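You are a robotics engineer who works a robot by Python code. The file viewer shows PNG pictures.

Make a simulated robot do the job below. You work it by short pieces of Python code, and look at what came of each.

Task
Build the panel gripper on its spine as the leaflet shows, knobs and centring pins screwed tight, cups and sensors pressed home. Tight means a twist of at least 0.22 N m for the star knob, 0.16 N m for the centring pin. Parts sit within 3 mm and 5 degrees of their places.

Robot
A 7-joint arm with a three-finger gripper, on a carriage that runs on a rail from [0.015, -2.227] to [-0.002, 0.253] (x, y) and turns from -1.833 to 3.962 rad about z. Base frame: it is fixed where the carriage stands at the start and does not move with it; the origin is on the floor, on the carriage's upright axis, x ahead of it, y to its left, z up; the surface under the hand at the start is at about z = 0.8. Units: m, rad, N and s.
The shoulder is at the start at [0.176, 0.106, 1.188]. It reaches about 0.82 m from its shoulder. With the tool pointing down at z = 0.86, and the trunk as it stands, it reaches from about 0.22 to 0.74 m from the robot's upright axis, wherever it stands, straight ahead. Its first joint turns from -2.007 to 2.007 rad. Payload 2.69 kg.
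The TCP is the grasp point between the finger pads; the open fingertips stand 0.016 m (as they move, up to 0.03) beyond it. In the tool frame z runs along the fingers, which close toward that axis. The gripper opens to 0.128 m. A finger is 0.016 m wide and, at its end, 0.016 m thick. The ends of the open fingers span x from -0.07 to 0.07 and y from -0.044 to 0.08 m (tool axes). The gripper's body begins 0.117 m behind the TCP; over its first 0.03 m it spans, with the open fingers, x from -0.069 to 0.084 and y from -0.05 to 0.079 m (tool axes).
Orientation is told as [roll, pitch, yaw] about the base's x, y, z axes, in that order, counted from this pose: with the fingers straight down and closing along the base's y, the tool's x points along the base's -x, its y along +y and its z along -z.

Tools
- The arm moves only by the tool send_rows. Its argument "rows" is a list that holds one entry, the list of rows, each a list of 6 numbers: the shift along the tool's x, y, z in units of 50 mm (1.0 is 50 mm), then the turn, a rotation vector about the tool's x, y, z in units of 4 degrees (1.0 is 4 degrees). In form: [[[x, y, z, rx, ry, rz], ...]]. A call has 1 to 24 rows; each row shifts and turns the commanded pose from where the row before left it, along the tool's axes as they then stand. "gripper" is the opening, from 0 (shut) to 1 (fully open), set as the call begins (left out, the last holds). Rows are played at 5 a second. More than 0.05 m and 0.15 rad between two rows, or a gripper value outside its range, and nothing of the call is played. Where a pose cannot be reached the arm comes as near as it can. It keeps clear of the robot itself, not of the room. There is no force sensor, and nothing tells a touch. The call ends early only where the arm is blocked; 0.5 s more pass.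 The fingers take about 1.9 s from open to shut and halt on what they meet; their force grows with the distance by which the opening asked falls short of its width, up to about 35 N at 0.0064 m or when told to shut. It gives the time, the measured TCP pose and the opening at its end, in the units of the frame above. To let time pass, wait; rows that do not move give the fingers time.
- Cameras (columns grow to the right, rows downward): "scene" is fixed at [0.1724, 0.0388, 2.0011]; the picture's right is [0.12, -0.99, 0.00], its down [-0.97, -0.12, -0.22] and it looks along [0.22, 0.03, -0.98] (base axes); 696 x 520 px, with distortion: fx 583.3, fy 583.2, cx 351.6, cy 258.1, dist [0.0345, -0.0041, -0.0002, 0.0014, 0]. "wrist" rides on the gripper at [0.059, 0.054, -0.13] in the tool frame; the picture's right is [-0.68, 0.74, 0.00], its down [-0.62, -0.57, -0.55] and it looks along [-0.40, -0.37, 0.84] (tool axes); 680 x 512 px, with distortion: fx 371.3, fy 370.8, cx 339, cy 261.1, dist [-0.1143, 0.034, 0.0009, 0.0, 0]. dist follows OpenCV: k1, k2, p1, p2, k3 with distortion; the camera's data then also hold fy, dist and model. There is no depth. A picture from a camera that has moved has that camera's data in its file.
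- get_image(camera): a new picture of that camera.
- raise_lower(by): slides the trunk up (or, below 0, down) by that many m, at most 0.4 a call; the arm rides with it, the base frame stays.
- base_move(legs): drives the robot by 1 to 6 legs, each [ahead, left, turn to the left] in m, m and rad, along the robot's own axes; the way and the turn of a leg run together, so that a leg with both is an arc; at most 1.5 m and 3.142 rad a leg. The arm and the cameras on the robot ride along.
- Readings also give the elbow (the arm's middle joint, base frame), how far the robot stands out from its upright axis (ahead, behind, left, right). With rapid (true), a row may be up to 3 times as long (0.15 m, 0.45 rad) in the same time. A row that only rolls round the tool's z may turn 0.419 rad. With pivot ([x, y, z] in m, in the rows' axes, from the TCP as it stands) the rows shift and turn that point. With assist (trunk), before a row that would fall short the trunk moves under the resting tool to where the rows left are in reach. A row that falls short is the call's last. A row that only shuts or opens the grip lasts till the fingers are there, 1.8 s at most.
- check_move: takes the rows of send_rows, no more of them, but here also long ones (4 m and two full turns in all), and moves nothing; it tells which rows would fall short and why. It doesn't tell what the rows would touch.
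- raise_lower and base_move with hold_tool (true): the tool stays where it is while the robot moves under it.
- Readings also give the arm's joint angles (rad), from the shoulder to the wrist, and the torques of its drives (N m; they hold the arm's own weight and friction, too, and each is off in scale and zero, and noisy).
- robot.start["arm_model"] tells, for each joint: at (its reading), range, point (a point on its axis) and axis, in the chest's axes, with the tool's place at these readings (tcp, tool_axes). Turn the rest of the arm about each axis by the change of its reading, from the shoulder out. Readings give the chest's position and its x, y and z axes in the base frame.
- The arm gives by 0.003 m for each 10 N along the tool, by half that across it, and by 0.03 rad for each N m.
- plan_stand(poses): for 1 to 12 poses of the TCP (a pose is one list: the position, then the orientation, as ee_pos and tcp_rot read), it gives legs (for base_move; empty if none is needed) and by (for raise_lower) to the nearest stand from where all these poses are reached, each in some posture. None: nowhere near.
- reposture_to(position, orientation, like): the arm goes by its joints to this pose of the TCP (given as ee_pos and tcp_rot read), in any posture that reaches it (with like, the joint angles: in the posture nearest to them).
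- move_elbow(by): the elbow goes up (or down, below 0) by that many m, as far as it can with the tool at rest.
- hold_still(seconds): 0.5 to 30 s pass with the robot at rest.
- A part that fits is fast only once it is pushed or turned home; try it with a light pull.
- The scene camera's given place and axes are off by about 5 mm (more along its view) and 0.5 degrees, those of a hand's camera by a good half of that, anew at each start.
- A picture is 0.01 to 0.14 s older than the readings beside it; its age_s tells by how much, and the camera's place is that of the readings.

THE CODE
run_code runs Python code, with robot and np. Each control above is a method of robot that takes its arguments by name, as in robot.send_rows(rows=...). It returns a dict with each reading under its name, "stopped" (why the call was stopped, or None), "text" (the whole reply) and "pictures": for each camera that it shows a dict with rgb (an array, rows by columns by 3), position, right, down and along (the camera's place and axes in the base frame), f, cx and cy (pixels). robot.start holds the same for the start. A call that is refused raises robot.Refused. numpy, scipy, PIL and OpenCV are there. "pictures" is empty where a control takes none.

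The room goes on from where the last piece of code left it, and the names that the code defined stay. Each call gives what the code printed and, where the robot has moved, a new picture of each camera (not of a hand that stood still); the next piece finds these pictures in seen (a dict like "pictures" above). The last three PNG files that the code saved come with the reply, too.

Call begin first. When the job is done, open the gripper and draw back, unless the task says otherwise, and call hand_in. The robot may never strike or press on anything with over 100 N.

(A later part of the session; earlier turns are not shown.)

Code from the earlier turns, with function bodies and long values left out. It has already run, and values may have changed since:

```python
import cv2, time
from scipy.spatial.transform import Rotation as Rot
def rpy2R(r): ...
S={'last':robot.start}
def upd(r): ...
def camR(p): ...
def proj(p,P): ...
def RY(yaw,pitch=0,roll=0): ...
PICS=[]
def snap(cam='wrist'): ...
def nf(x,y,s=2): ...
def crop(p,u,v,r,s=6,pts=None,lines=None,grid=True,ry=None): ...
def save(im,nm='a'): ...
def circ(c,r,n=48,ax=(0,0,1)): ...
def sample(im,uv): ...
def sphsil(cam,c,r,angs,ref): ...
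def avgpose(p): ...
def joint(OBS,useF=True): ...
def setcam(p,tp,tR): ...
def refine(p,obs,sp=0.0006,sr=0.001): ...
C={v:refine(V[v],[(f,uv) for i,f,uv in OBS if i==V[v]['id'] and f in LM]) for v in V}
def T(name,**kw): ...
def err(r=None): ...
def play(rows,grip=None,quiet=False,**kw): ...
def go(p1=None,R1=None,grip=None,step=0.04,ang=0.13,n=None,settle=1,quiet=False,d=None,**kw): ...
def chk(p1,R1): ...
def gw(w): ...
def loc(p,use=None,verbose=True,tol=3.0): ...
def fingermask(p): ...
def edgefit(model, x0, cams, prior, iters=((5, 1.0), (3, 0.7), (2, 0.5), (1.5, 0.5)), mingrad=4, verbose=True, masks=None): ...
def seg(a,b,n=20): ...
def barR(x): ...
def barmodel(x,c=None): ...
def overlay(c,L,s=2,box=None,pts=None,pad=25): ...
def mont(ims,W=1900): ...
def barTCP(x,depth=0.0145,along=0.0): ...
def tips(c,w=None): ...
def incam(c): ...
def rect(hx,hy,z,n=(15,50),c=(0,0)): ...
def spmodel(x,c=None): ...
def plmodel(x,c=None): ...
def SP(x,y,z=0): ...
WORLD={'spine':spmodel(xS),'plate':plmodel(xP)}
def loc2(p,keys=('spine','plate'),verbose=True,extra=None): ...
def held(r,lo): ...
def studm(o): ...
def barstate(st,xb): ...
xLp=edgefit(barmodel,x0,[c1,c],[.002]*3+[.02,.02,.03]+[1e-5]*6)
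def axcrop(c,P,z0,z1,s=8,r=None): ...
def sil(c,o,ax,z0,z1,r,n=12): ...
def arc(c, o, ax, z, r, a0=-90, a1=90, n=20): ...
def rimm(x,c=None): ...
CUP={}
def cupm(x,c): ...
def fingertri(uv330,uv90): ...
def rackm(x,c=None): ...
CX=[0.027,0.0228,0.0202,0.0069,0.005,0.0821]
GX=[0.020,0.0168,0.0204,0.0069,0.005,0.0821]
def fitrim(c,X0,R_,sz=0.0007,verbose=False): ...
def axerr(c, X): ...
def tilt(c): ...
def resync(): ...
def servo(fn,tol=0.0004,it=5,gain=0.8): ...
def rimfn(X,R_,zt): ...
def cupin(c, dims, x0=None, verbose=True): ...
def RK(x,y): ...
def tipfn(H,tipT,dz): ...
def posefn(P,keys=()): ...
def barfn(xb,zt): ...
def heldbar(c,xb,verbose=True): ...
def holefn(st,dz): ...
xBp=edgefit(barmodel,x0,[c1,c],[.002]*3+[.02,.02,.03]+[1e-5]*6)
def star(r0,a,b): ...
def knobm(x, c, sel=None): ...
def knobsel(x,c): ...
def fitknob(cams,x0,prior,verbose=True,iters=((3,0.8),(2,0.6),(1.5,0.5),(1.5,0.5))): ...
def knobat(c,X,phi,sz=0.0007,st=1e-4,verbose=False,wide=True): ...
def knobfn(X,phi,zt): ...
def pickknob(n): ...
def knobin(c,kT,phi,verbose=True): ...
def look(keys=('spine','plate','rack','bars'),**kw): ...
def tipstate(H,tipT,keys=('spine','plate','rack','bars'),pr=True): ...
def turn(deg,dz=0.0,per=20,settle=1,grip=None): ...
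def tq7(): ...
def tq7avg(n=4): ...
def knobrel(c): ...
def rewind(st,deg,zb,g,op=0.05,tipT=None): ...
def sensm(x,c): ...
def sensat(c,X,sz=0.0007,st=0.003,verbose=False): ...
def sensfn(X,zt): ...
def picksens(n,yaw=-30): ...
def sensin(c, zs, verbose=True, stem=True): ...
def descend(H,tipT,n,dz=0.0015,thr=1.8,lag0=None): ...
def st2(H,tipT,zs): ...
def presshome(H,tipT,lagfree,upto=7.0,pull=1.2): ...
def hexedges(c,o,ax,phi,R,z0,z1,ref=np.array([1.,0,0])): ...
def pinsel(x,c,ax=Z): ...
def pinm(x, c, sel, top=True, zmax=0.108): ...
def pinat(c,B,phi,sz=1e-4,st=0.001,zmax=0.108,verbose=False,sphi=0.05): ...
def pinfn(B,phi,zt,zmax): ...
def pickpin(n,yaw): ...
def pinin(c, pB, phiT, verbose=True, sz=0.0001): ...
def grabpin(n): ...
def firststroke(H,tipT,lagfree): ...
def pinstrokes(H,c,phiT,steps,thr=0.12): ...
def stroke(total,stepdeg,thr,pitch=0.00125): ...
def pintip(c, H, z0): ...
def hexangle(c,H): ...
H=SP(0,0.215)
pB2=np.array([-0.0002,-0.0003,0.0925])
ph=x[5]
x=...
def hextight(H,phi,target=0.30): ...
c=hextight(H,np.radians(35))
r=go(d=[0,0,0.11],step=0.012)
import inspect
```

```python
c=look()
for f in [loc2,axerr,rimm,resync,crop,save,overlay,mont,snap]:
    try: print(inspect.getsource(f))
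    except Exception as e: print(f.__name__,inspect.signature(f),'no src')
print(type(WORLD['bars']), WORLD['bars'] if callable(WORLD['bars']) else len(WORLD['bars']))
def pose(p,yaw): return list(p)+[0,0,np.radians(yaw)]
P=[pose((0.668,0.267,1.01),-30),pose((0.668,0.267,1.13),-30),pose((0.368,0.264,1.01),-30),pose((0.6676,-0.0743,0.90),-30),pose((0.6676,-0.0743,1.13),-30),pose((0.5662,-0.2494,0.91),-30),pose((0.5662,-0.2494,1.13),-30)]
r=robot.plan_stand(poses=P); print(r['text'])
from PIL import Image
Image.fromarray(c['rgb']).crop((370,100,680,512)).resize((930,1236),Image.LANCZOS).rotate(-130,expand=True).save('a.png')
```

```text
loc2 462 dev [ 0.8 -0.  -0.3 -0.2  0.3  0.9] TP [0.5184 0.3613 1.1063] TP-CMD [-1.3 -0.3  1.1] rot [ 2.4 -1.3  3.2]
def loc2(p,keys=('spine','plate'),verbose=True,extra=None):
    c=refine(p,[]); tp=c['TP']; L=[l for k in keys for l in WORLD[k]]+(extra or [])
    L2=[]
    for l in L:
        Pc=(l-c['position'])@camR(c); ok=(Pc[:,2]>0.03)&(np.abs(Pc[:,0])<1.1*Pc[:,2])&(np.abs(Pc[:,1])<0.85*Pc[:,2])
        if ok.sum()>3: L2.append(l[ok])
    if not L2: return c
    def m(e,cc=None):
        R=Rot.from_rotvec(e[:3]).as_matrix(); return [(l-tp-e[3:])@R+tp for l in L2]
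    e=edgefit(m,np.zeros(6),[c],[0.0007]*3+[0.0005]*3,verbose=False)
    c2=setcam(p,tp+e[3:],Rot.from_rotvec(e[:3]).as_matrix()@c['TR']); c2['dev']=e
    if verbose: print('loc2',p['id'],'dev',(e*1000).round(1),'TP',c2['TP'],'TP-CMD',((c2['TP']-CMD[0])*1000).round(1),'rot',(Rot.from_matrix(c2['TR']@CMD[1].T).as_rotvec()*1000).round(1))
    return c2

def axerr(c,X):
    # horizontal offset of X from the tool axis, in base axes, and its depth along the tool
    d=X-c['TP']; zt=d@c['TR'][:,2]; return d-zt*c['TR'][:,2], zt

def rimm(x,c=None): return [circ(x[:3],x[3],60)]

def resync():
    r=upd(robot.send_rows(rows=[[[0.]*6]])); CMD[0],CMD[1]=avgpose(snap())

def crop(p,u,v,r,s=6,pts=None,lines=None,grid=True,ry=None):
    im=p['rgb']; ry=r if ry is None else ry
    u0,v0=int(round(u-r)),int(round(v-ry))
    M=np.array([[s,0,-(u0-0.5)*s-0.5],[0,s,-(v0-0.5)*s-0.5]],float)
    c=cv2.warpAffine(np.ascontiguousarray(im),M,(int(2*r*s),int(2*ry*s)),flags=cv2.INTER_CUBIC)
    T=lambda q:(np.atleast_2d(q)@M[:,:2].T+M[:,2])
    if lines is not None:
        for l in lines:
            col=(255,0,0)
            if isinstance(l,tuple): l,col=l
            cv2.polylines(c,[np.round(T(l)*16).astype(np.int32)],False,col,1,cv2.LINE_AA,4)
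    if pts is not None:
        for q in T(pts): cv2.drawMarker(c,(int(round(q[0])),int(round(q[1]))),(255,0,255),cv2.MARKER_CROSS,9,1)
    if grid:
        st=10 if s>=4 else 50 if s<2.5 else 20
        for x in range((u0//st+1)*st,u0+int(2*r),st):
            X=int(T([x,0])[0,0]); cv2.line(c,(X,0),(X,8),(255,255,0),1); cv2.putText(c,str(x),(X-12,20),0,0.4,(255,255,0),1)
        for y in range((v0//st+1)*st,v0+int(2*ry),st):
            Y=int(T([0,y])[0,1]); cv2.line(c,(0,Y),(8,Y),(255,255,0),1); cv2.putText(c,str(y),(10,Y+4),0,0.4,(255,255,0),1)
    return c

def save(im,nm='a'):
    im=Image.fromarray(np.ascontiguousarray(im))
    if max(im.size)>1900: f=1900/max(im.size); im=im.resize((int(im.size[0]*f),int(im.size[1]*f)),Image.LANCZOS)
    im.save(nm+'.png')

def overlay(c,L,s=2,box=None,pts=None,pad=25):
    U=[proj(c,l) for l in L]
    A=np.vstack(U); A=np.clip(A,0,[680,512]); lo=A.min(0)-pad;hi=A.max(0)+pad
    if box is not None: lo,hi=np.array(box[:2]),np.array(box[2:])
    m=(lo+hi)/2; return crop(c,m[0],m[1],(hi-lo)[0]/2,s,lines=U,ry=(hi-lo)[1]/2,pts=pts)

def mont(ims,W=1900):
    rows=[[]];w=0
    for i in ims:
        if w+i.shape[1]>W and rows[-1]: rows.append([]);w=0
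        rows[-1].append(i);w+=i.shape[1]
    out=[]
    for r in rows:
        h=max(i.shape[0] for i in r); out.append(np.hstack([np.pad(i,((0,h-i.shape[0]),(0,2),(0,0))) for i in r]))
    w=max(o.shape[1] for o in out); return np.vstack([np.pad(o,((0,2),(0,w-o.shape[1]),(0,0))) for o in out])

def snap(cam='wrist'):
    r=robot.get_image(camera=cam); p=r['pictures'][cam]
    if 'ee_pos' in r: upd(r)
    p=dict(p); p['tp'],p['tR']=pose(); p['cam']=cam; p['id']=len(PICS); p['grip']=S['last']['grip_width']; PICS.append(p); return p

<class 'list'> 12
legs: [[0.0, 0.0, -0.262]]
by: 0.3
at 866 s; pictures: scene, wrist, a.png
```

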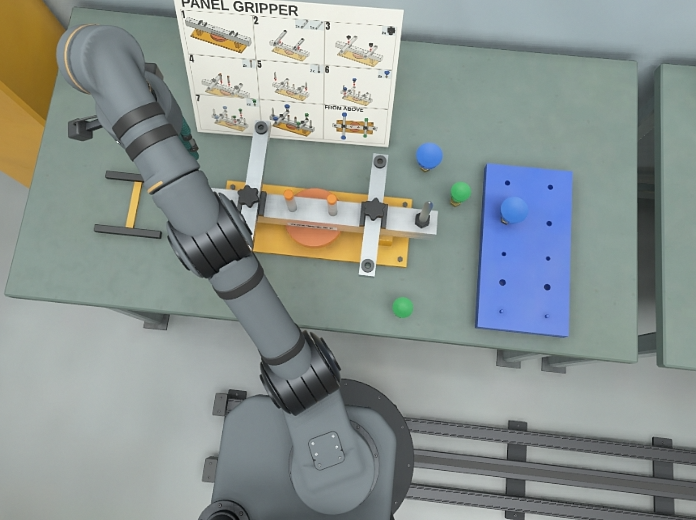

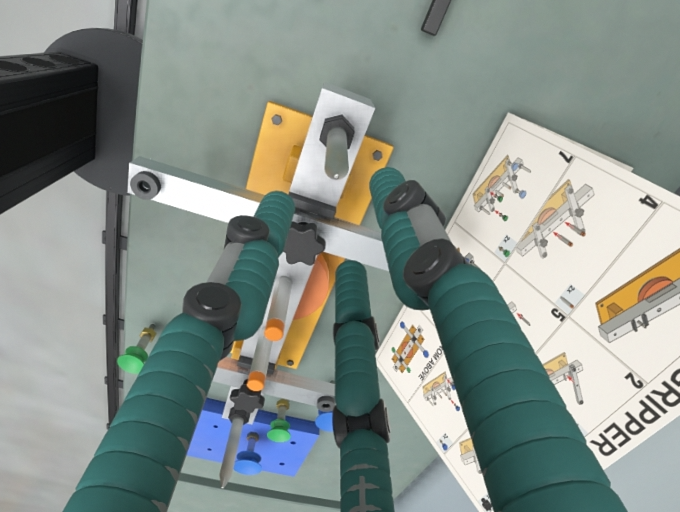

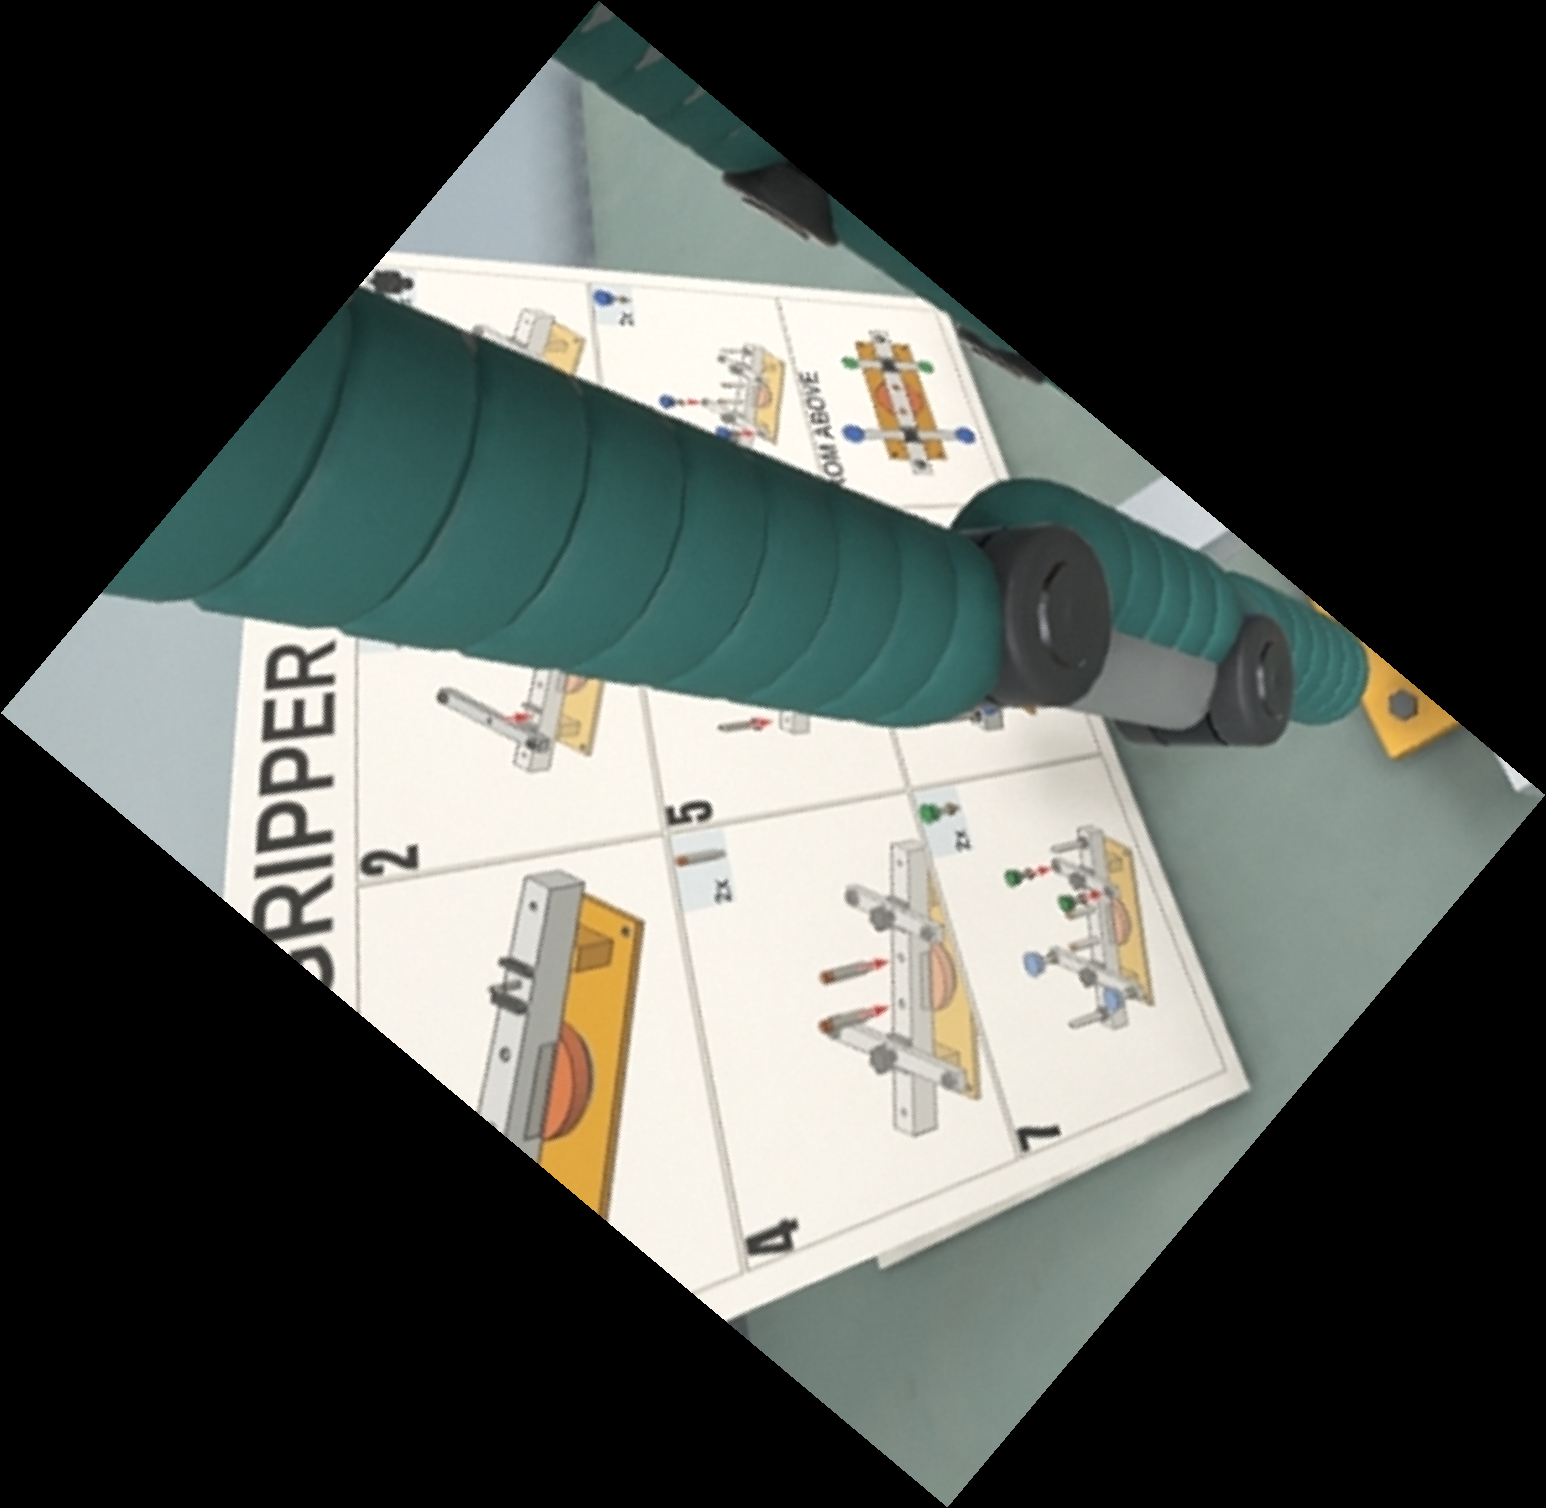

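```python
mkpose=pose
def pose():
    r=S['last']; return np.array(r['ee_pos']), rpy2R(r['tcp_rot'])
r=upd(robot.raise_lower(by=0.18)); print(r['ee_pos'],r['stopped'],r['chest position']); resync()
go([0.55,0.27,1.13],RY(-30),grip=gw(0.11))
chk([0.668,0.267,1.13],RY(-30)); chk([0.668,0.267,1.0],RY(-30)); chk([0.368,0.264,1.0],RY(-30))
C['L0']=look()
```

```text
[0.5174, 0.3612, 1.2861] None [-0.001, 0.0482, 1.2368]
t 870.5 pos [0.5488 0.2688 1.1295] rpy [ -0.3   0.2 -29.9] grip 0.1094 err mm [-1.2 -1.2 -0.5] mrad [-3.  6.  3.] q [0.126, -0.75, 0.559, 1.384, -0.407, 1.426, 0.738]
every row is in reach
every row is in reach
every row is in reach
loc2 464 dev [ 0.1 -0.2  0.3 -1.3 -0.1  0. ] TP [0.5476 0.2687 1.1295] TP-CMD [-2.4 -1.3 -0.5] rot [-3.   4.7  2.4]
at 870 s; pictures: scene, wrist
```

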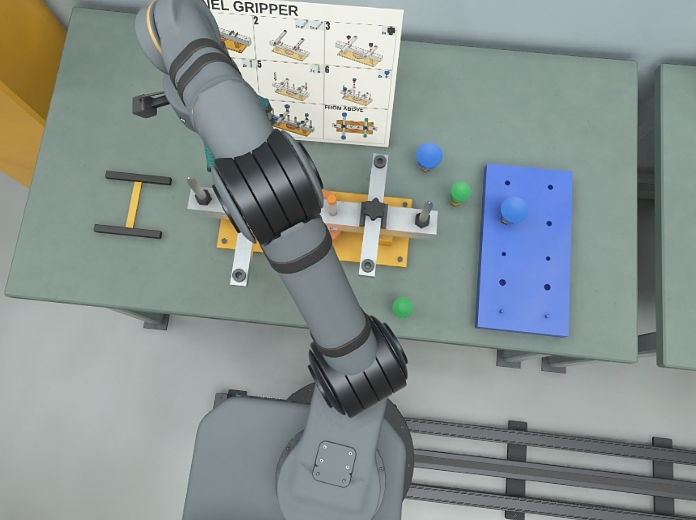

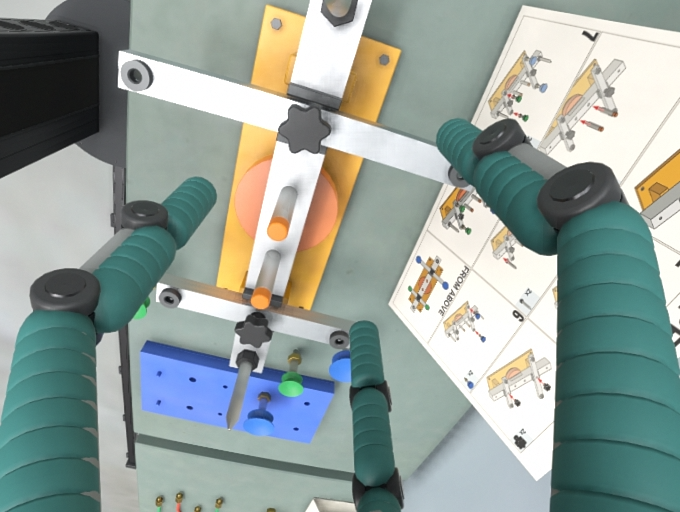

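```python
go([0.668,0.267,1.10],RY(-30),grip=gw(0.07))
go([0.668,0.267,1.03],step=0.02); C['Lf1']=look()
go([0.668,0.267,0.985],step=0.015); C['Lf2']=look()
go([0.668,0.267,0.985],RY(30)); C['Lf3']=look()
go([0.668,0.267,1.03],RY(-30)); C['Lf4']=look()
def sockpos(x,s): return x[:3]+barR(x)@np.array([s*x[10],0,x[8]])
Hf=sockpos(xLp,1); print(Hf)
save(mont([overlay(C[k],[circ(Hf,0.0125,40),circ(Hf,0.0055,30)],s=8,pad=14) for k in ['Lf1','Lf2','Lf3','Lf4']],1500),'a')
```

```text
t 872.0 pos [0.6668 0.2675 1.0994] rpy [ -0.3   0.2 -29.7] grip 0.0697 err mm [-1.2  0.5 -0.6] mrad [-3.  6.  5.] q [-0.147, -0.264, 0.988, 0.675, -0.559, 1.792, 0.372]
t 873.4 pos [0.6675 0.2675 1.0292] rpy [ -0.3   0.2 -29.7] grip 0.0697 err mm [-0.5  0.5 -0.8] mrad [-3.  6.  5.] q [0.003, -0.459, 1.077, 0.808, -0.436, 1.501, 0.539]
loc2 465 dev [-0.9 -2.2 -0.4 -1.2 -0.3 -1.1] TP [0.6661 0.2667 1.0279] TP-CMD [-1.9 -0.3 -2.1] rot [-4.5  3.3  3. ]
t 874.3 pos [0.6671 0.2676 0.9847] rpy [ -0.5   0.2 -29.9] grip 0.0697 err mm [-0.9  0.6 -0.3] mrad [-5.  7.  2.] q [0.028, -0.489, 1.154, 0.831, -0.391, 1.377, 0.592]
loc2 466 dev [-0.1  0.3  1.4 -0.9 -0.4 -0.4] TP [0.6665 0.2669 0.9838] TP-CMD [-1.5 -0.1 -1.2] rot [-4.4  5.9  2.6]
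t 876.5 pos [0.667  0.2677 0.9851] rpy [ 0.2 -0.1 30.2] grip 0.0697 err mm [-1.   0.7  0.1] mrad [ 4. -0.  3.] q [0.033, -0.494, 1.141, 0.857, -0.379, 1.349, -0.447]
loc2 467 dev [ 0.  -0.  -0.6 -0.4 -0.  -0.3] TP [0.6663 0.2673 0.9851] TP-CMD [-1.7  0.3  0.1] rot [2.4 0.  3.1]
t 878.6 pos [0.6665 0.2674 1.031 ] rpy [ -0.1   0.3 -30.1] grip 0.0697 err mm [-1.5  0.4  1. ] mrad [ 1.  5. -2.] q [-0.035, -0.407, 1.047, 0.829, -0.436, 1.506, 0.525]
loc2 468 dev [-1.1 -3.2  2.8 -0.5 -0.5 -1.1] TP [0.6664 0.2667 1.0295] TP-CMD [-1.6 -0.3 -0.5] rot [0.1 2.4 0.9]
[0.6682 0.2667 0.9314]
at 879 s; pictures: scene, wrist, a.png
```

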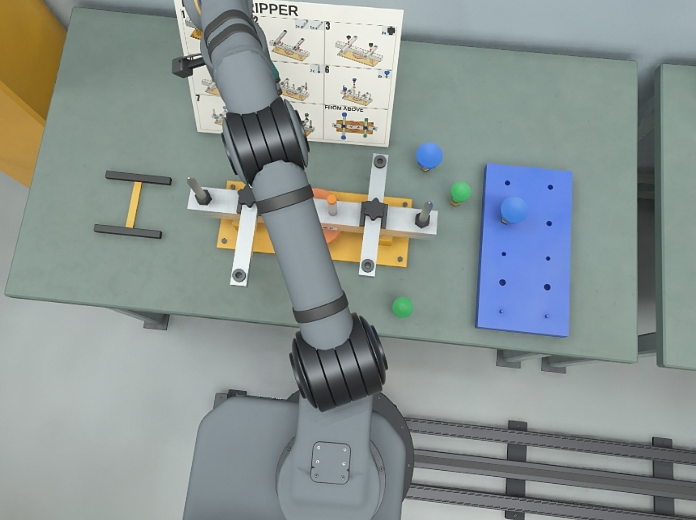

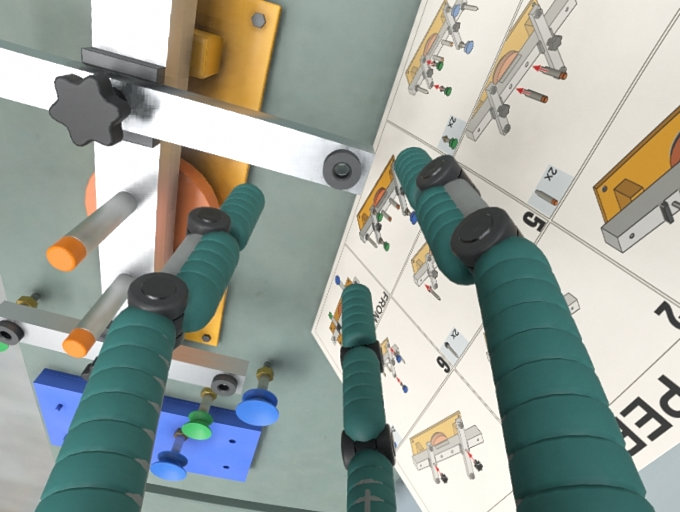

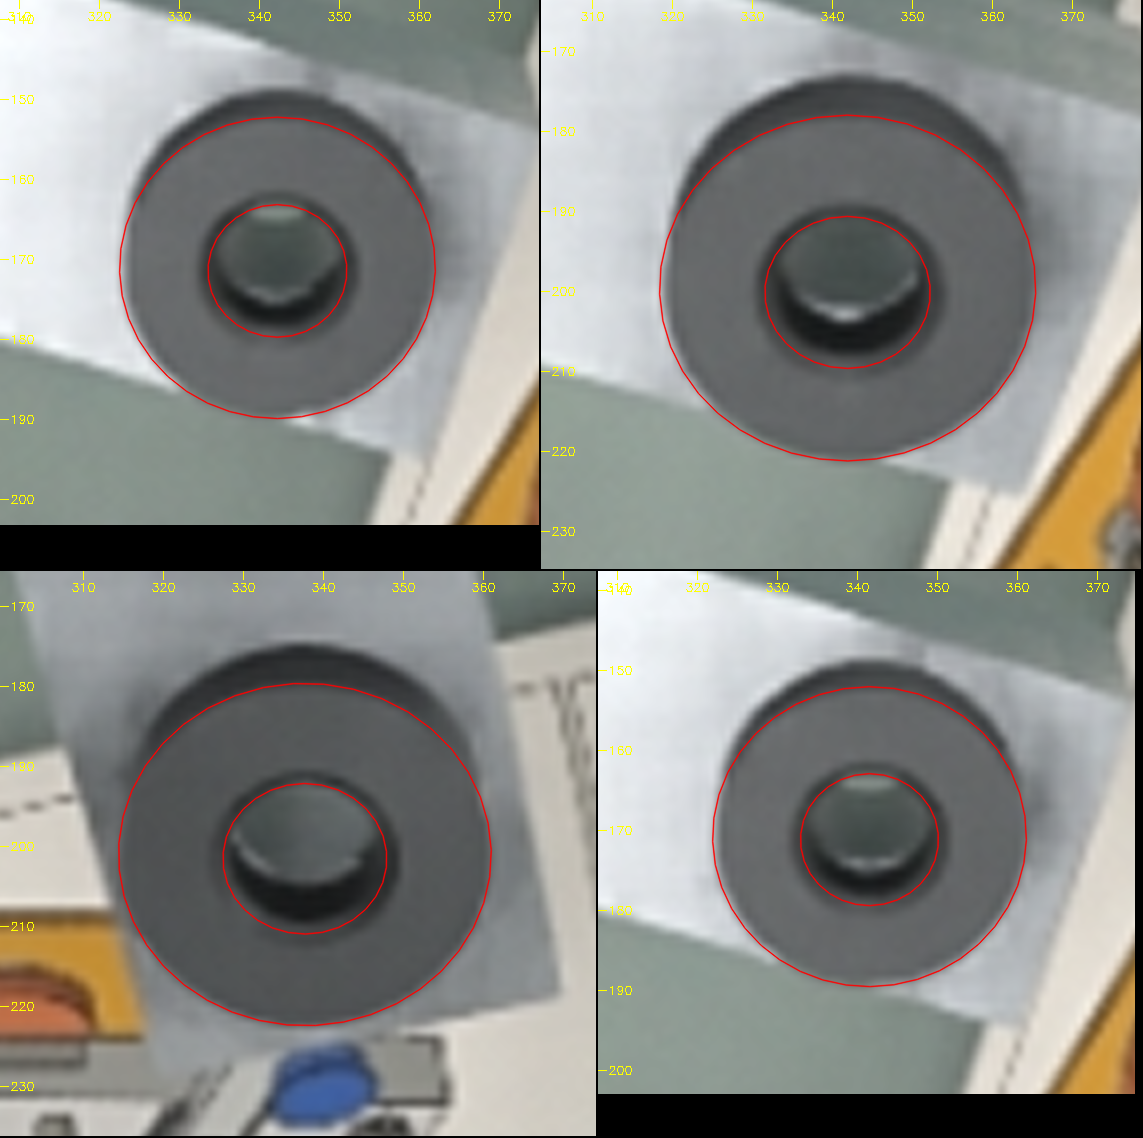

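```python
go([0.668,0.267,1.10],step=0.03)
go([0.368,0.264,1.10])
go([0.368,0.264,1.03],step=0.02); C['Ln1']=look()
go([0.368,0.264,0.985],step=0.015); C['Ln2']=look()
go([0.368,0.264,0.985],RY(-80)); C['Ln3']=look()
go([0.368,0.264,1.03],RY(-30)); C['Ln4']=look()
ks=['L0','Lf1','Lf2','Lf3','Lf4','Ln1','Ln2','Ln3','Ln4']
cs=[loc2(PICS[C[k]['id']],keys=('spine','plate','rack')) for k in ks]
def barm2(x,c=None):
    L=barmodel(x); R=barR(x)
    return L[:4]+L[5:]+[circ([s*x[10],0,x[8]],x[11],30)@R.T+x[:3] for s in(-1,1)]
x0=xLp.copy(); x0[11]=0.0062
xL2=edgefit(barm2,x0,cs,[.002]*3+[.02]*3+[.001]*6)
print(xLp); print(sockpos(xL2,1),sockpos(xLp,1)); print(sockpos(xL2,-1),sockpos(xLp,-1))
Hn=sockpos(xL2,-1)
save(mont([overlay(c,[circ(Hn,xL2[9],40),circ(Hn,xL2[11],30)],s=8,pad=14) for c in cs[5:]],1500),'a')
```

```text
t 879.7 pos [0.6673 0.268  1.0992] rpy [ -0.1   0.3 -29.9] grip 0.0697 err mm [-0.7  1.  -0.8] mrad [1. 5. 3.] q [-0.148, -0.262, 0.981, 0.677, -0.557, 1.794, 0.37]
t 881.9 pos [0.3666 0.2634 1.1004] rpy [  0.    0.2 -29.9] grip 0.0697 err mm [-1.4 -0.6  0.4] mrad [1. 3. 3.] q [0.209, -1.227, 0.204, 2.082, -0.262, 0.998, 1.269]
t 883.2 pos [0.3653 0.2641 1.0303] rpy [ -0.1   0.3 -29.9] grip 0.0697 err mm [-2.7  0.1  0.3] mrad [1. 5. 3.] q [0.239, -1.26, 0.384, 2.18, -0.164, 0.675, 1.361]
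loc2 469 dev [-0.3 -1.8  1.  -0.8 -0.6 -0.9] TP [0.3655 0.263  1.0296] TP-CMD [-2.5 -1.  -0.4] rot [0.5 4.1 2.7]
t 884.2 pos [0.3659 0.2651 0.986 ] rpy [ -0.2   0.3 -29.9] grip 0.0697 err mm [-2.1  1.1  1. ] mrad [-1.  6.  3.] q [0.257, -1.283, 0.518, 2.204, -0.112, 0.489, 1.412]
loc2 470 dev [-0.2 -2.1  0.5 -1.3 -0.8 -1. ] TP [0.3651 0.2637 0.9853] TP-CMD [-2.9 -0.3  0.3] rot [-0.5  4.1  2. ]
t 885.9 pos [0.3666 0.2653 0.9842] rpy [ -0.1  -0.1 -80.3] grip 0.0697 err mm [-1.4  1.3 -0.8] mrad [-1.  1. -6.] q [0.248, -1.272, 0.506, 2.211, -0.122, 0.494, 2.297]
loc2 471 dev [-0.2 -1.9  1.4 -1.1 -1.3 -0.1] TP [0.3657 0.263  0.9847] TP-CMD [-2.3 -1.  -0.3] rot [-0.  -0.8 -4.5]
t 887.9 pos [0.3676 0.266  1.0297] rpy [  0.    0.2 -29.7] grip 0.0697 err mm [-0.4  2.  -0.3] mrad [2. 3. 5.] q [0.218, -1.236, 0.387, 2.19, -0.161, 0.653, 1.363]
loc2 472 dev [-0.  -1.3  0.1 -1.2 -0.8 -1.4] TP [0.3671 0.2648 1.029 ] TP-CMD [-0.9  0.8 -1. ] rot [1.9 2.  3.8]
loc2 464 dev [ 0.8  0.3  0.2 -1.1 -0.4  0.5] TP [0.5478 0.2685 1.13  ] TP-CMD [179.8   4.5 100. ] rot [-2.4  5.3  2.4]
loc2 465 dev [ 2.4  0.8 -1.  -0.1 -2.2  0.1] TP [0.6672 0.2647 1.0291] TP-CMD [299.2   0.7  -0.9] rot [-1.2  6.3  2.4]
loc2 466 dev [ 1.9  3.2  1.2 -0.2 -2.2  0.1] TP [0.6673 0.2652 0.9843] TP-CMD [299.3   1.2 -45.7] rot [-2.4  8.8  2.4]
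loc2 467 dev [ 0.   0.1 -1.3 -0.3 -0.1 -2.1] TP [0.6664 0.2673 0.9832] TP-CMD [298.4   3.3 -46.8] rot [   2.3   -1.1 1049.6]
loc2 468 dev [ 2.   0.4  2.4  0.6 -2.4 -0.2] TP [0.6675 0.2648 1.0304] TP-CMD [299.5   0.8   0.4] rot [3.2 6.  0.6]
loc2 469 dev [-0.9 -0.1  0.9 -0.5 -0.3 -0.7] TP [0.3658 0.2633 1.0298] TP-CMD [-2.2 -0.7 -0.2] rot [-0.1  5.8  2.7]
loc2 470 dev [-0.6 -0.2  0.6 -1.  -0.8 -0.5] TP [0.3653 0.2638 0.9857] TP-CMD [ -2.7  -0.2 -44.3] rot [-0.9  6.1  2.1]
loc2 471 dev [ 2.2 -6.6  1.2 -1.9 -3.2  0.3] TP [0.365  0.2611 0.985 ] TP-CMD [ -3.   -2.9 -45. ] rot [   4.6   -4.1 -877.4]
loc2 472 dev [-0.1 -0.2  0.1 -1.  -0.6 -1. ] TP [0.3672 0.2649 1.0294] TP-CMD [-0.8  0.9 -0.6] rot [1.8 3.1 3.8]
fit [ 0.5185  0.2647  0.925   0.0037 -0.004  -0.0886  0.1682  0.0293  0.0058  0.013   0.1503  0.0056] sd [0.     0.0001 0.0003 0.0004 0.0009 0.0114 0.0001 0.0001 0.0003 0.     0.     0.    ] n 914 med px 0.48167103592583044
[ 0.5183  0.2652  0.9233  0.0106 -0.0038  0.0122  0.1682  0.0303  0.0076  0.0125  0.15    0.0052]
[0.6687 0.2658 0.9313] [0.6682 0.2667 0.9314]
[0.3682 0.2647 0.9301] [0.3683 0.2635 0.9303]
at 888 s; pictures: scene, wrist, a.png
```

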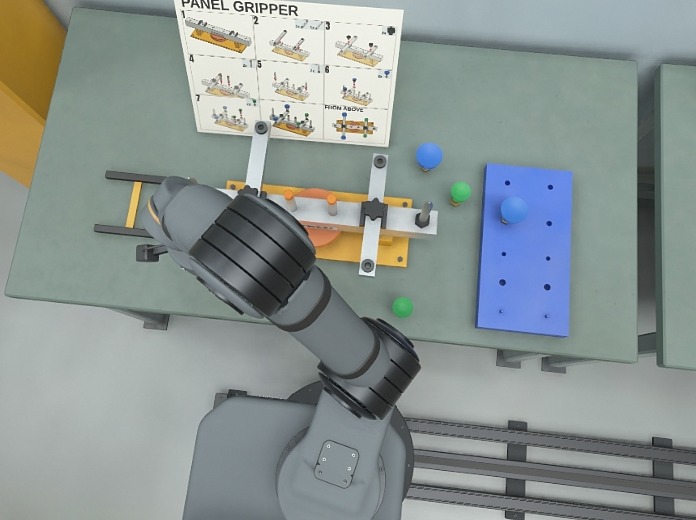

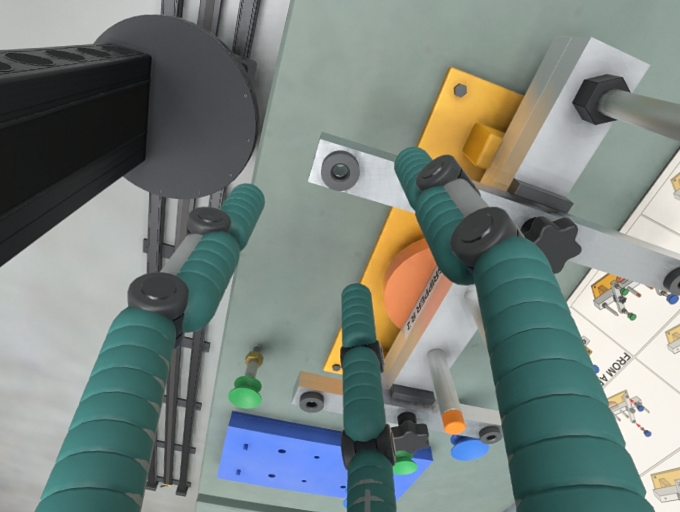

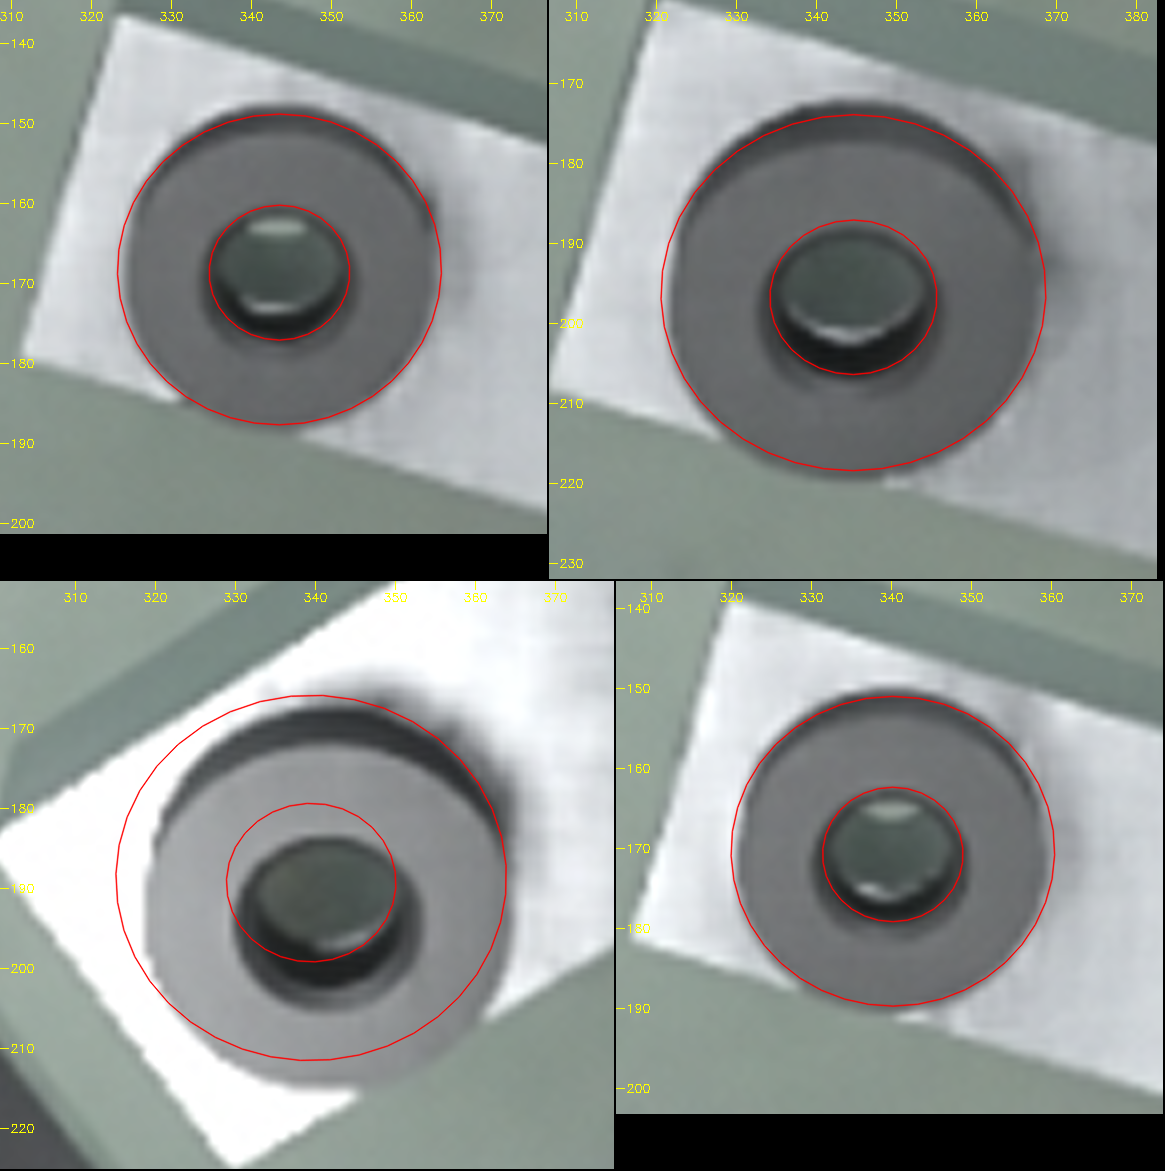

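```python
def sockm(x,c):
    X=x[:3]; d=X-c['position']; a0=np.arctan2(d[1],d[0]); a=a0+np.radians(np.linspace(-75,75,30)); b=np.linspace(0,2*np.pi,30)
    return [X+x[3]*np.c_[np.cos(a),np.sin(a),0*a], X+x[4]*np.c_[np.cos(b),np.sin(b),0*b]]
def fitsock(cs,H,sz=0.001,ro=0.012,ri=0.0063,sr=0.0003,verbose=True):
    return edgefit(sockm,np.r_[H,ro,ri],cs,[.002,.002,sz,sr,sr],iters=((2.5,0.7),(1.5,0.5),(1.0,0.5)),verbose=verbose)
Hf=sockpos(xLp,1); Hn=sockpos(xLp,-1)
ims=[]
for nm,H in(('Lf',Hf),('Ln',Hn)):
    cs=[C[nm+str(i)] for i in(1,2,3,4)]
    x=fitsock(cs,H)
    for c in cs:
        xi=fitsock([c],x[:3],1e-5,x[3],x[4],1e-5,False); print('  ',((xi[:3]-x[:3])*1000).round(2))
        ims.append(overlay(c,[circ(x[:3],x[3],40),circ(x[:3],x[4],30)],s=6,pad=12))
    if nm=='Lf': Hf=x[:3]
    else: Hn=x[:3]
save(mont(ims,1800),'a'); print(Hf,Hn,np.linalg.norm(Hf-Hn))
```

```text
fit [0.6683 0.2667 0.9314 0.0124 0.0064] sd [0.     0.0001 0.0002 0.     0.    ] n 232 med px 0.045555789583660994
   [-0.06  0.05  0.  ]
   [ 0.06  0.01 -0.  ]
   [ 0.03 -0.06  0.  ]
   [-0.08  0.04  0.  ]
fit [0.3683 0.2636 0.9304 0.0124 0.0064] sd [0.     0.0001 0.0002 0.0001 0.    ] n 229 med px 0.12764747814278365
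   [-0.   -0.03  0.  ]
   [0.01 0.01 0.  ]
   [ 0.01 -0.03 -0.  ]
   [-0.01  0.05  0.  ]
[0.6683 0.2667 0.9314] [0.3683 0.2636 0.9304] 0.300055801815759
at 888 s; pictures: a.png
```

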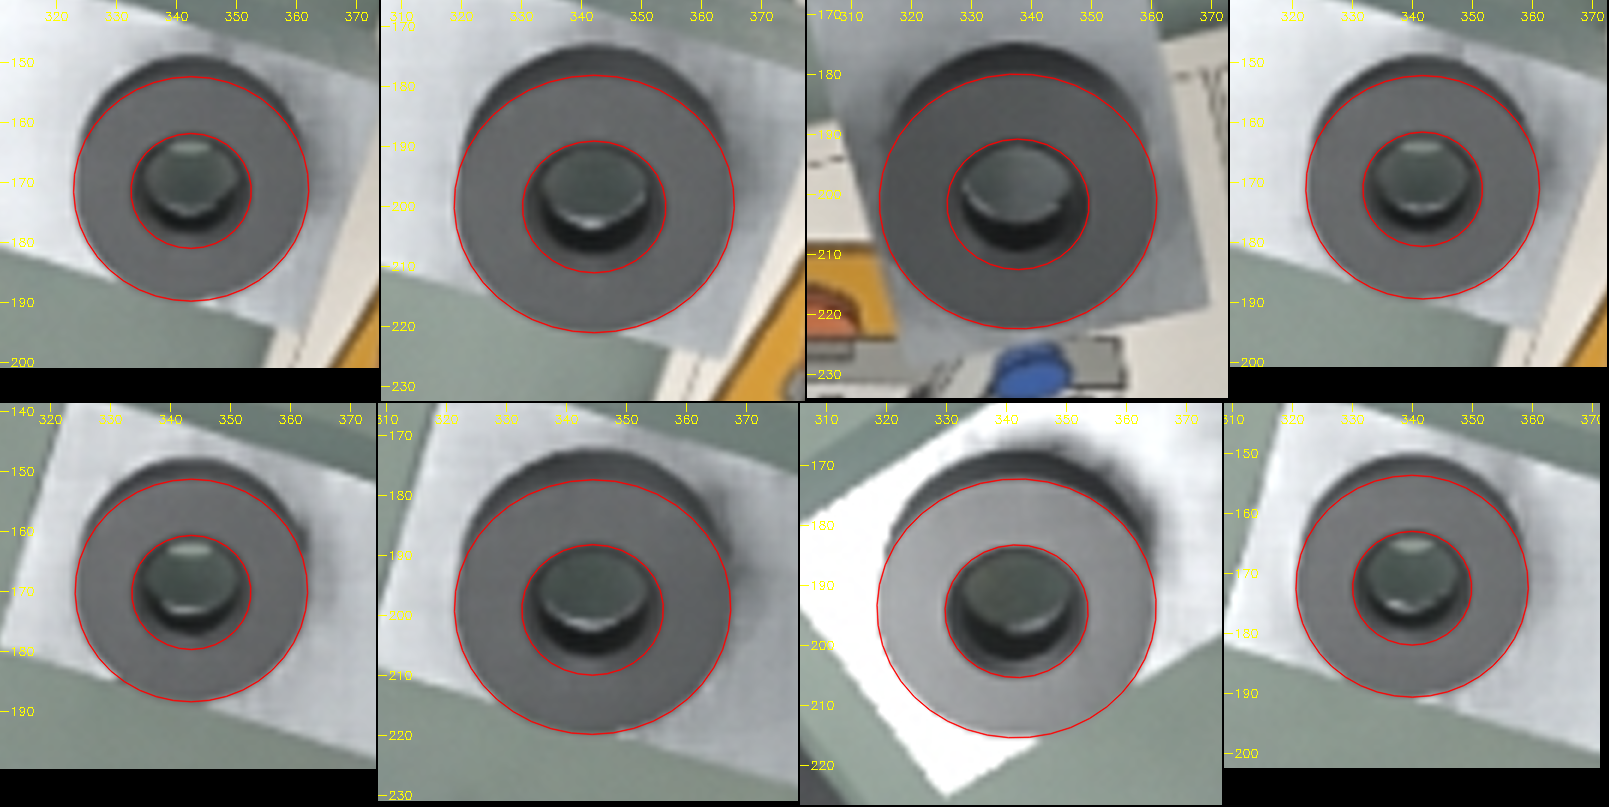

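```python
HOLD={'R':None,'rimT':np.array([-0.0006,-0.0005,0.0155])}
def cupmask(c,R_):
    m=np.zeros(c['rgb'].shape[:2],np.uint8)
    for dz,rr in((0,R_+0.002),(0.022,R_*0.85+0.002),(0.05,0.011),(0.082,0.010)):
        P=(circ(HOLD['rimT']+[0,0,dz],rr,40))@c['TR'].T+c['TP']
        cv2.fillConvexPoly(m,np.round(proj(c,P)).astype(np.int32),1)
    pts=np.argwhere(m)[:,::-1]; cv2.fillConvexPoly(m,cv2.convexHull(pts.astype(np.int32)),1)
    return cv2.dilate(m,np.ones((7,7),np.uint8))>0
def loc3(p,keys=('spine','plate','rack','bars'),R_=None,verbose=True,sp=0.0005,sr=0.0007):
    c=refine(p,[]); tp=c['TP']; L=[l for k in keys for l in WORLD[k]]
    L2=[]
    for l in L:
        Pc=(l-c['position'])@camR(c); ok=(Pc[:,2]>0.03)&(np.abs(Pc[:,0])<1.1*Pc[:,2])&(np.abs(Pc[:,1])<0.85*Pc[:,2])
        if ok.sum()>3: L2.append(l[ok])
    def m(e,cc=None):
        R=Rot.from_rotvec(e[:3]).as_matrix(); return [(l-tp-e[3:])@R+tp for l in L2]
    mk=fingermask(c)
    if R_: mk=mk|cupmask(c,R_)
    e=edgefit(m,np.zeros(6),[c],[sr]*3+[sp]*3,verbose=False,masks=[mk])
    c2=setcam(p,tp+e[3:],Rot.from_rotvec(e[:3]).as_matrix()@c['TR']); c2['dev']=e
    if verbose: print('loc3',p['id'],'dev',(e*1000).round(1),'TP',c2['TP'])
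    return c2
for nm,H in(('Lf',Hf),('Ln',Hn)):
    for i in(1,2,3,4):
        c=loc3(PICS[C[nm+str(i)]['id']],R_=0.027)
        xi=fitsock([c],H,1e-5,0.0124,0.0064,1e-5,False); print('  ',nm,i,((xi[:3]-H)*1000).round(2))
c=C['Lf1']; im=c['rgb'].copy(); im[cupmask(c,0.027)|fingermask(c)]//=3; c=dict(c,rgb=im)
c2=C['Ln1']; im=c2['rgb'].copy(); im[cupmask(c2,0.027)|fingermask(c2)]//=3; c2=dict(c2,rgb=im)
LL=[l for k in WORLD for l in WORLD[k]]
def vis(c):
    out=[]
    for l in LL:
        Pc=(l-c['position'])@camR(c); ok=(Pc[:,2]>0.03)&(np.abs(Pc[:,0])<1.1*Pc[:,2])&(np.abs(Pc[:,1])<0.85*Pc[:,2])
        if ok.sum()>3: out.append(l[ok])
    return out
save(overlay(c,vis(c),s=2,box=[0,0,680,512]),'a'); save(overlay(c2,vis(c2),s=2,box=[0,0,680,512]),'b')
```

```text
loc3 465 dev [-0.9 -2.  -0.4 -1.1 -0.3 -1.1] TP [0.6662 0.2667 1.0279]
   Lf 1 [-0.02  0.06 -0.  ]
loc3 466 dev [-0.2  0.5  1.3 -0.9 -0.5 -0.5] TP [0.6666 0.2669 0.9837]
   Lf 2 [ 0.1  -0.02 -0.  ]
loc3 467 dev [-0.   6.7 -1.2  0.8 -0.  -0.1] TP [0.6675 0.2673 0.9852]
   Lf 3 [ 0.94 -0.06  0.  ]
loc3 468 dev [-1.  -2.9  2.7 -0.4 -0.5 -1.1] TP [0.6665 0.2668 1.0295]
   Lf 4 [0.01 0.06 0.  ]
loc3 469 dev [-0.6 -2.4  0.6 -0.8 -0.5 -1.2] TP [0.3655 0.263  1.0293]
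   Ln 1 [ 0.06  0.15 -0.  ]
loc3 470 dev [-1.4 -3.5 -0.6 -1.  -0.6 -1.7] TP [0.3654 0.2639 0.9845]
   Ln 2 [ 0.27  0.52 -0.  ]
loc3 471 dev [-1.  -2.   0.5 -1.  -1.2 -0.5] TP [0.3659 0.263  0.9843]
   Ln 3 [ 0.29  0.16 -0.  ]
loc3 472 dev [-0.4 -2.3 -0.4 -1.2 -0.6 -1.8] TP [0.3671 0.2649 1.0286]
   Ln 4 [0.05 0.33 0.  ]
at 888 s; pictures: a.png, b.png
```

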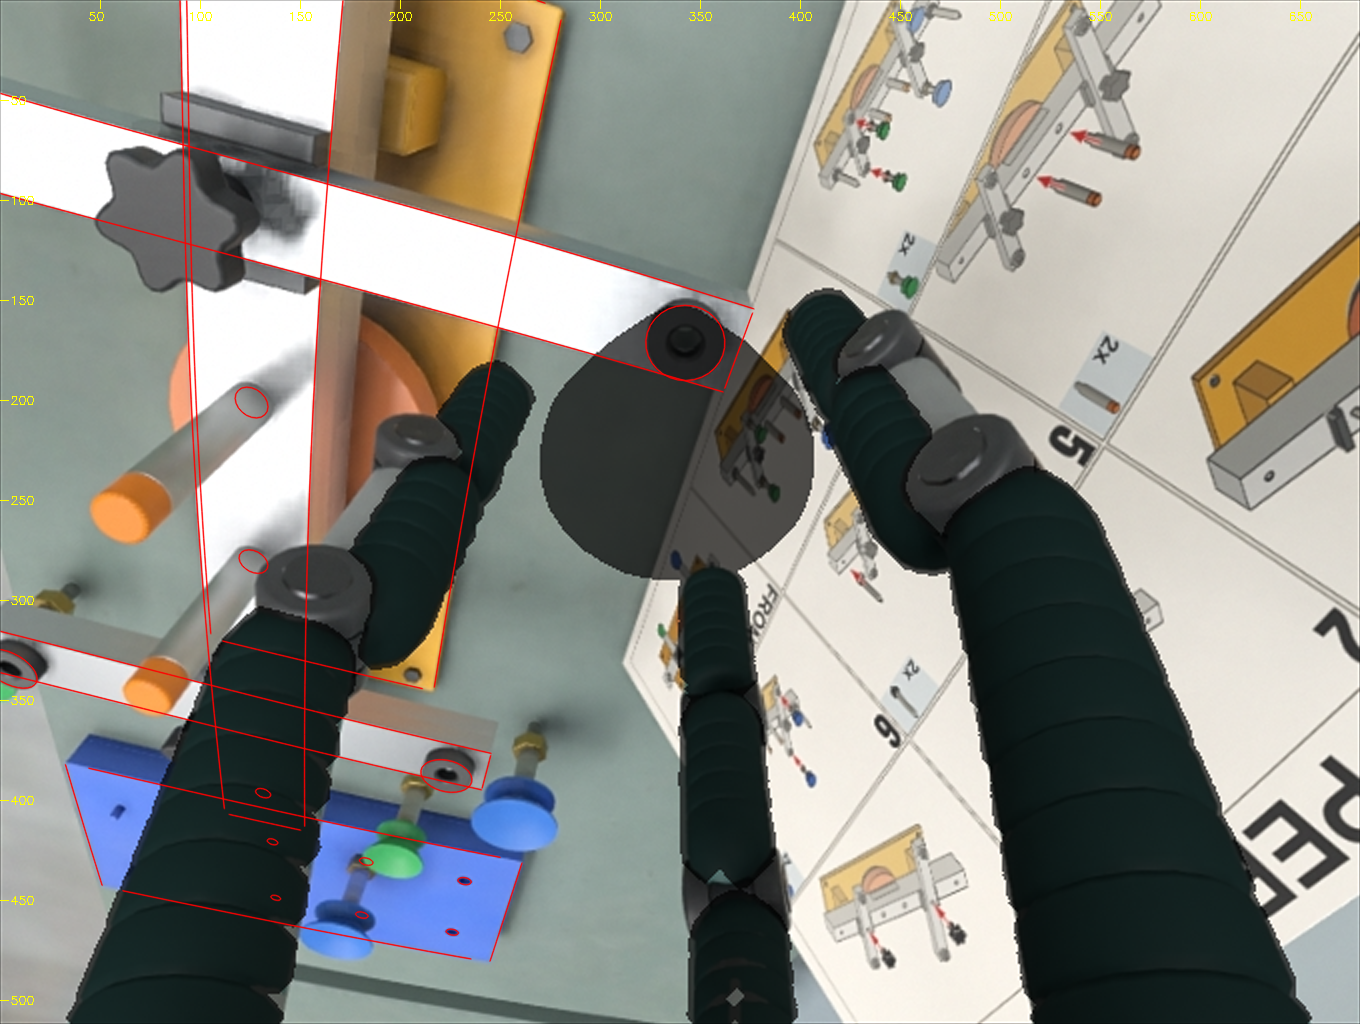

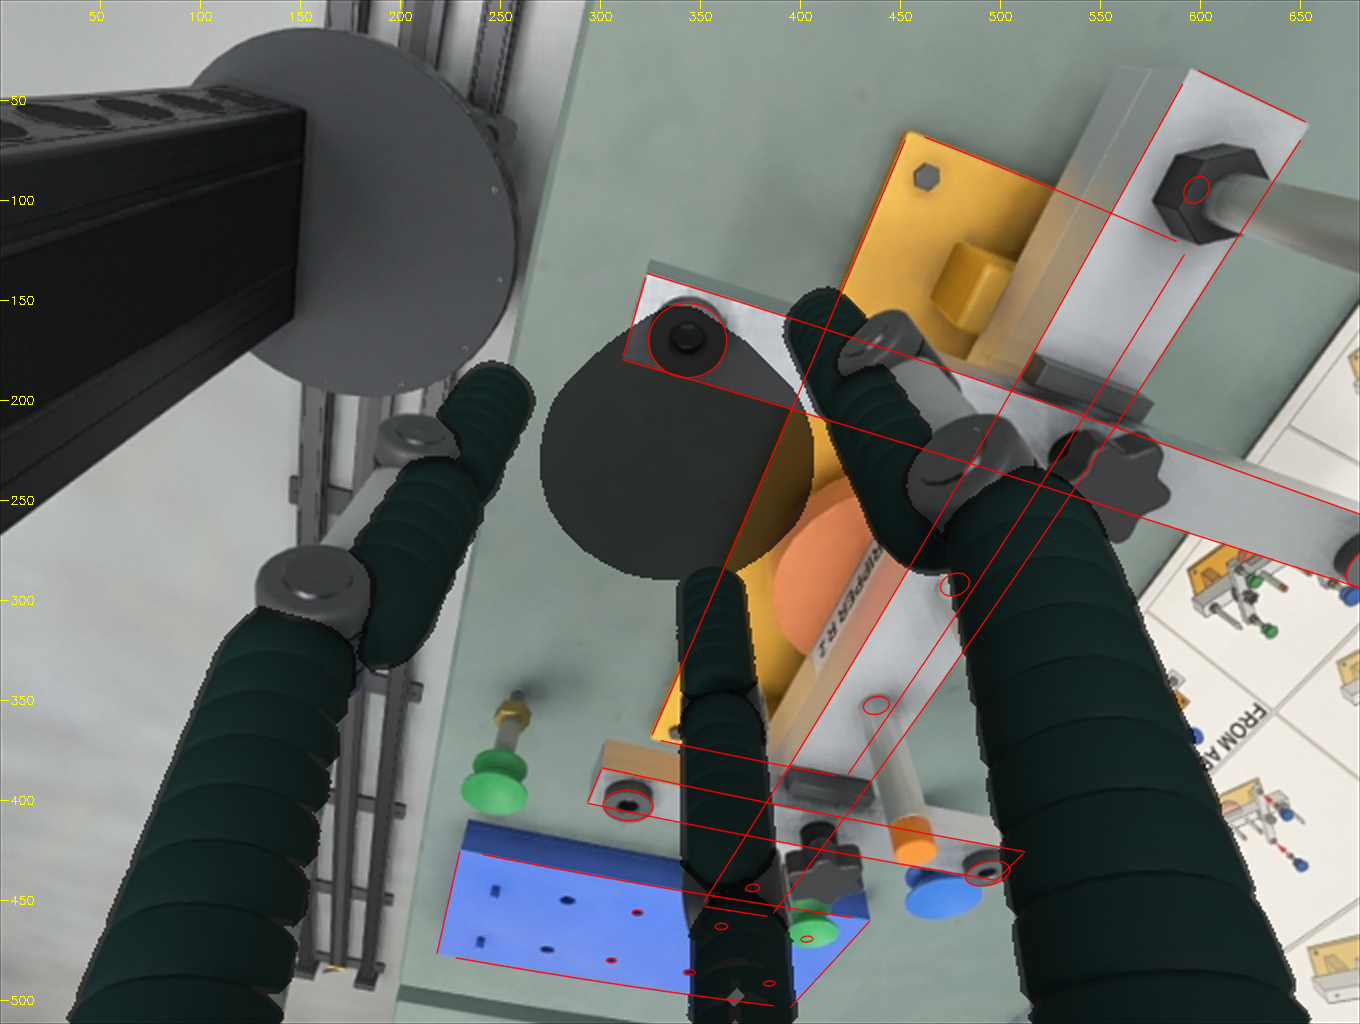

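```python
def look(keys=('spine','plate','rack','bars'),**kw): return loc3(snap(),keys=keys,R_=HOLD['R'],**kw)
go([0.368,0.264,1.12],step=0.03)
go([0.60,0.10,1.12],grip=gw(0.064))
go([0.6676,-0.0743,1.10])
go([0.6676,-0.0743,0.96],step=0.025)
c=look(); X=fitrim(c,CUP['bF'][:3],0.027,verbose=True); print(X,CUP['bF'])
save(overlay(c,[circ(X,0.027,60)],s=4,pad=60),'a')
```

```text
t 889.1 pos [0.3679 0.2652 1.1195] rpy [  0.    0.2 -29.9] grip 0.0697 err mm [-0.1  1.2 -0.5] mrad [2. 3. 3.] q [0.164, -1.169, 0.154, 2.068, -0.284, 1.075, 1.236]
t 891.4 pos [0.5991 0.1006 1.1189] rpy [ -0.1   0.2 -30. ] grip 0.0637 err mm [-0.9  0.6 -1.1] mrad [1. 4. 1.] q [0.347, -0.609, 0.548, 1.44, -0.384, 1.367, 0.396]
t 893.1 pos [ 0.6653 -0.0738  1.1008] rpy [  0.1   0.3 -30. ] grip 0.0637 err mm [-2.3  0.5  0.8] mrad [ 5.  4. -0.] q [0.424, -0.3, 0.819, 1.016, -0.459, 1.564, -0.063]
t 894.9 pos [ 0.666  -0.0749  0.959 ] rpy [  0.1   0.3 -30. ] grip 0.0637 err mm [-1.6 -0.6 -1. ] mrad [ 4.  3. -0.] q [0.524, -0.426, 1.047, 1.166, -0.293, 1.093, 0.131]
loc3 473 dev [-2.9 -0.   0.2 -0.1 -0.3  0.4] TP [ 0.6666 -0.0757  0.9599]
fit [ 0.6677 -0.0739  0.8855  0.027 ] sd [0.0001 0.0002 0.0003 0.    ] n 58 med px 0.10880974619153605
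[ 0.6677 -0.0739  0.8855] [ 0.6676 -0.0743  0.8853  0.0272]
at 895 s; pictures: scene, wrist, a.png
```

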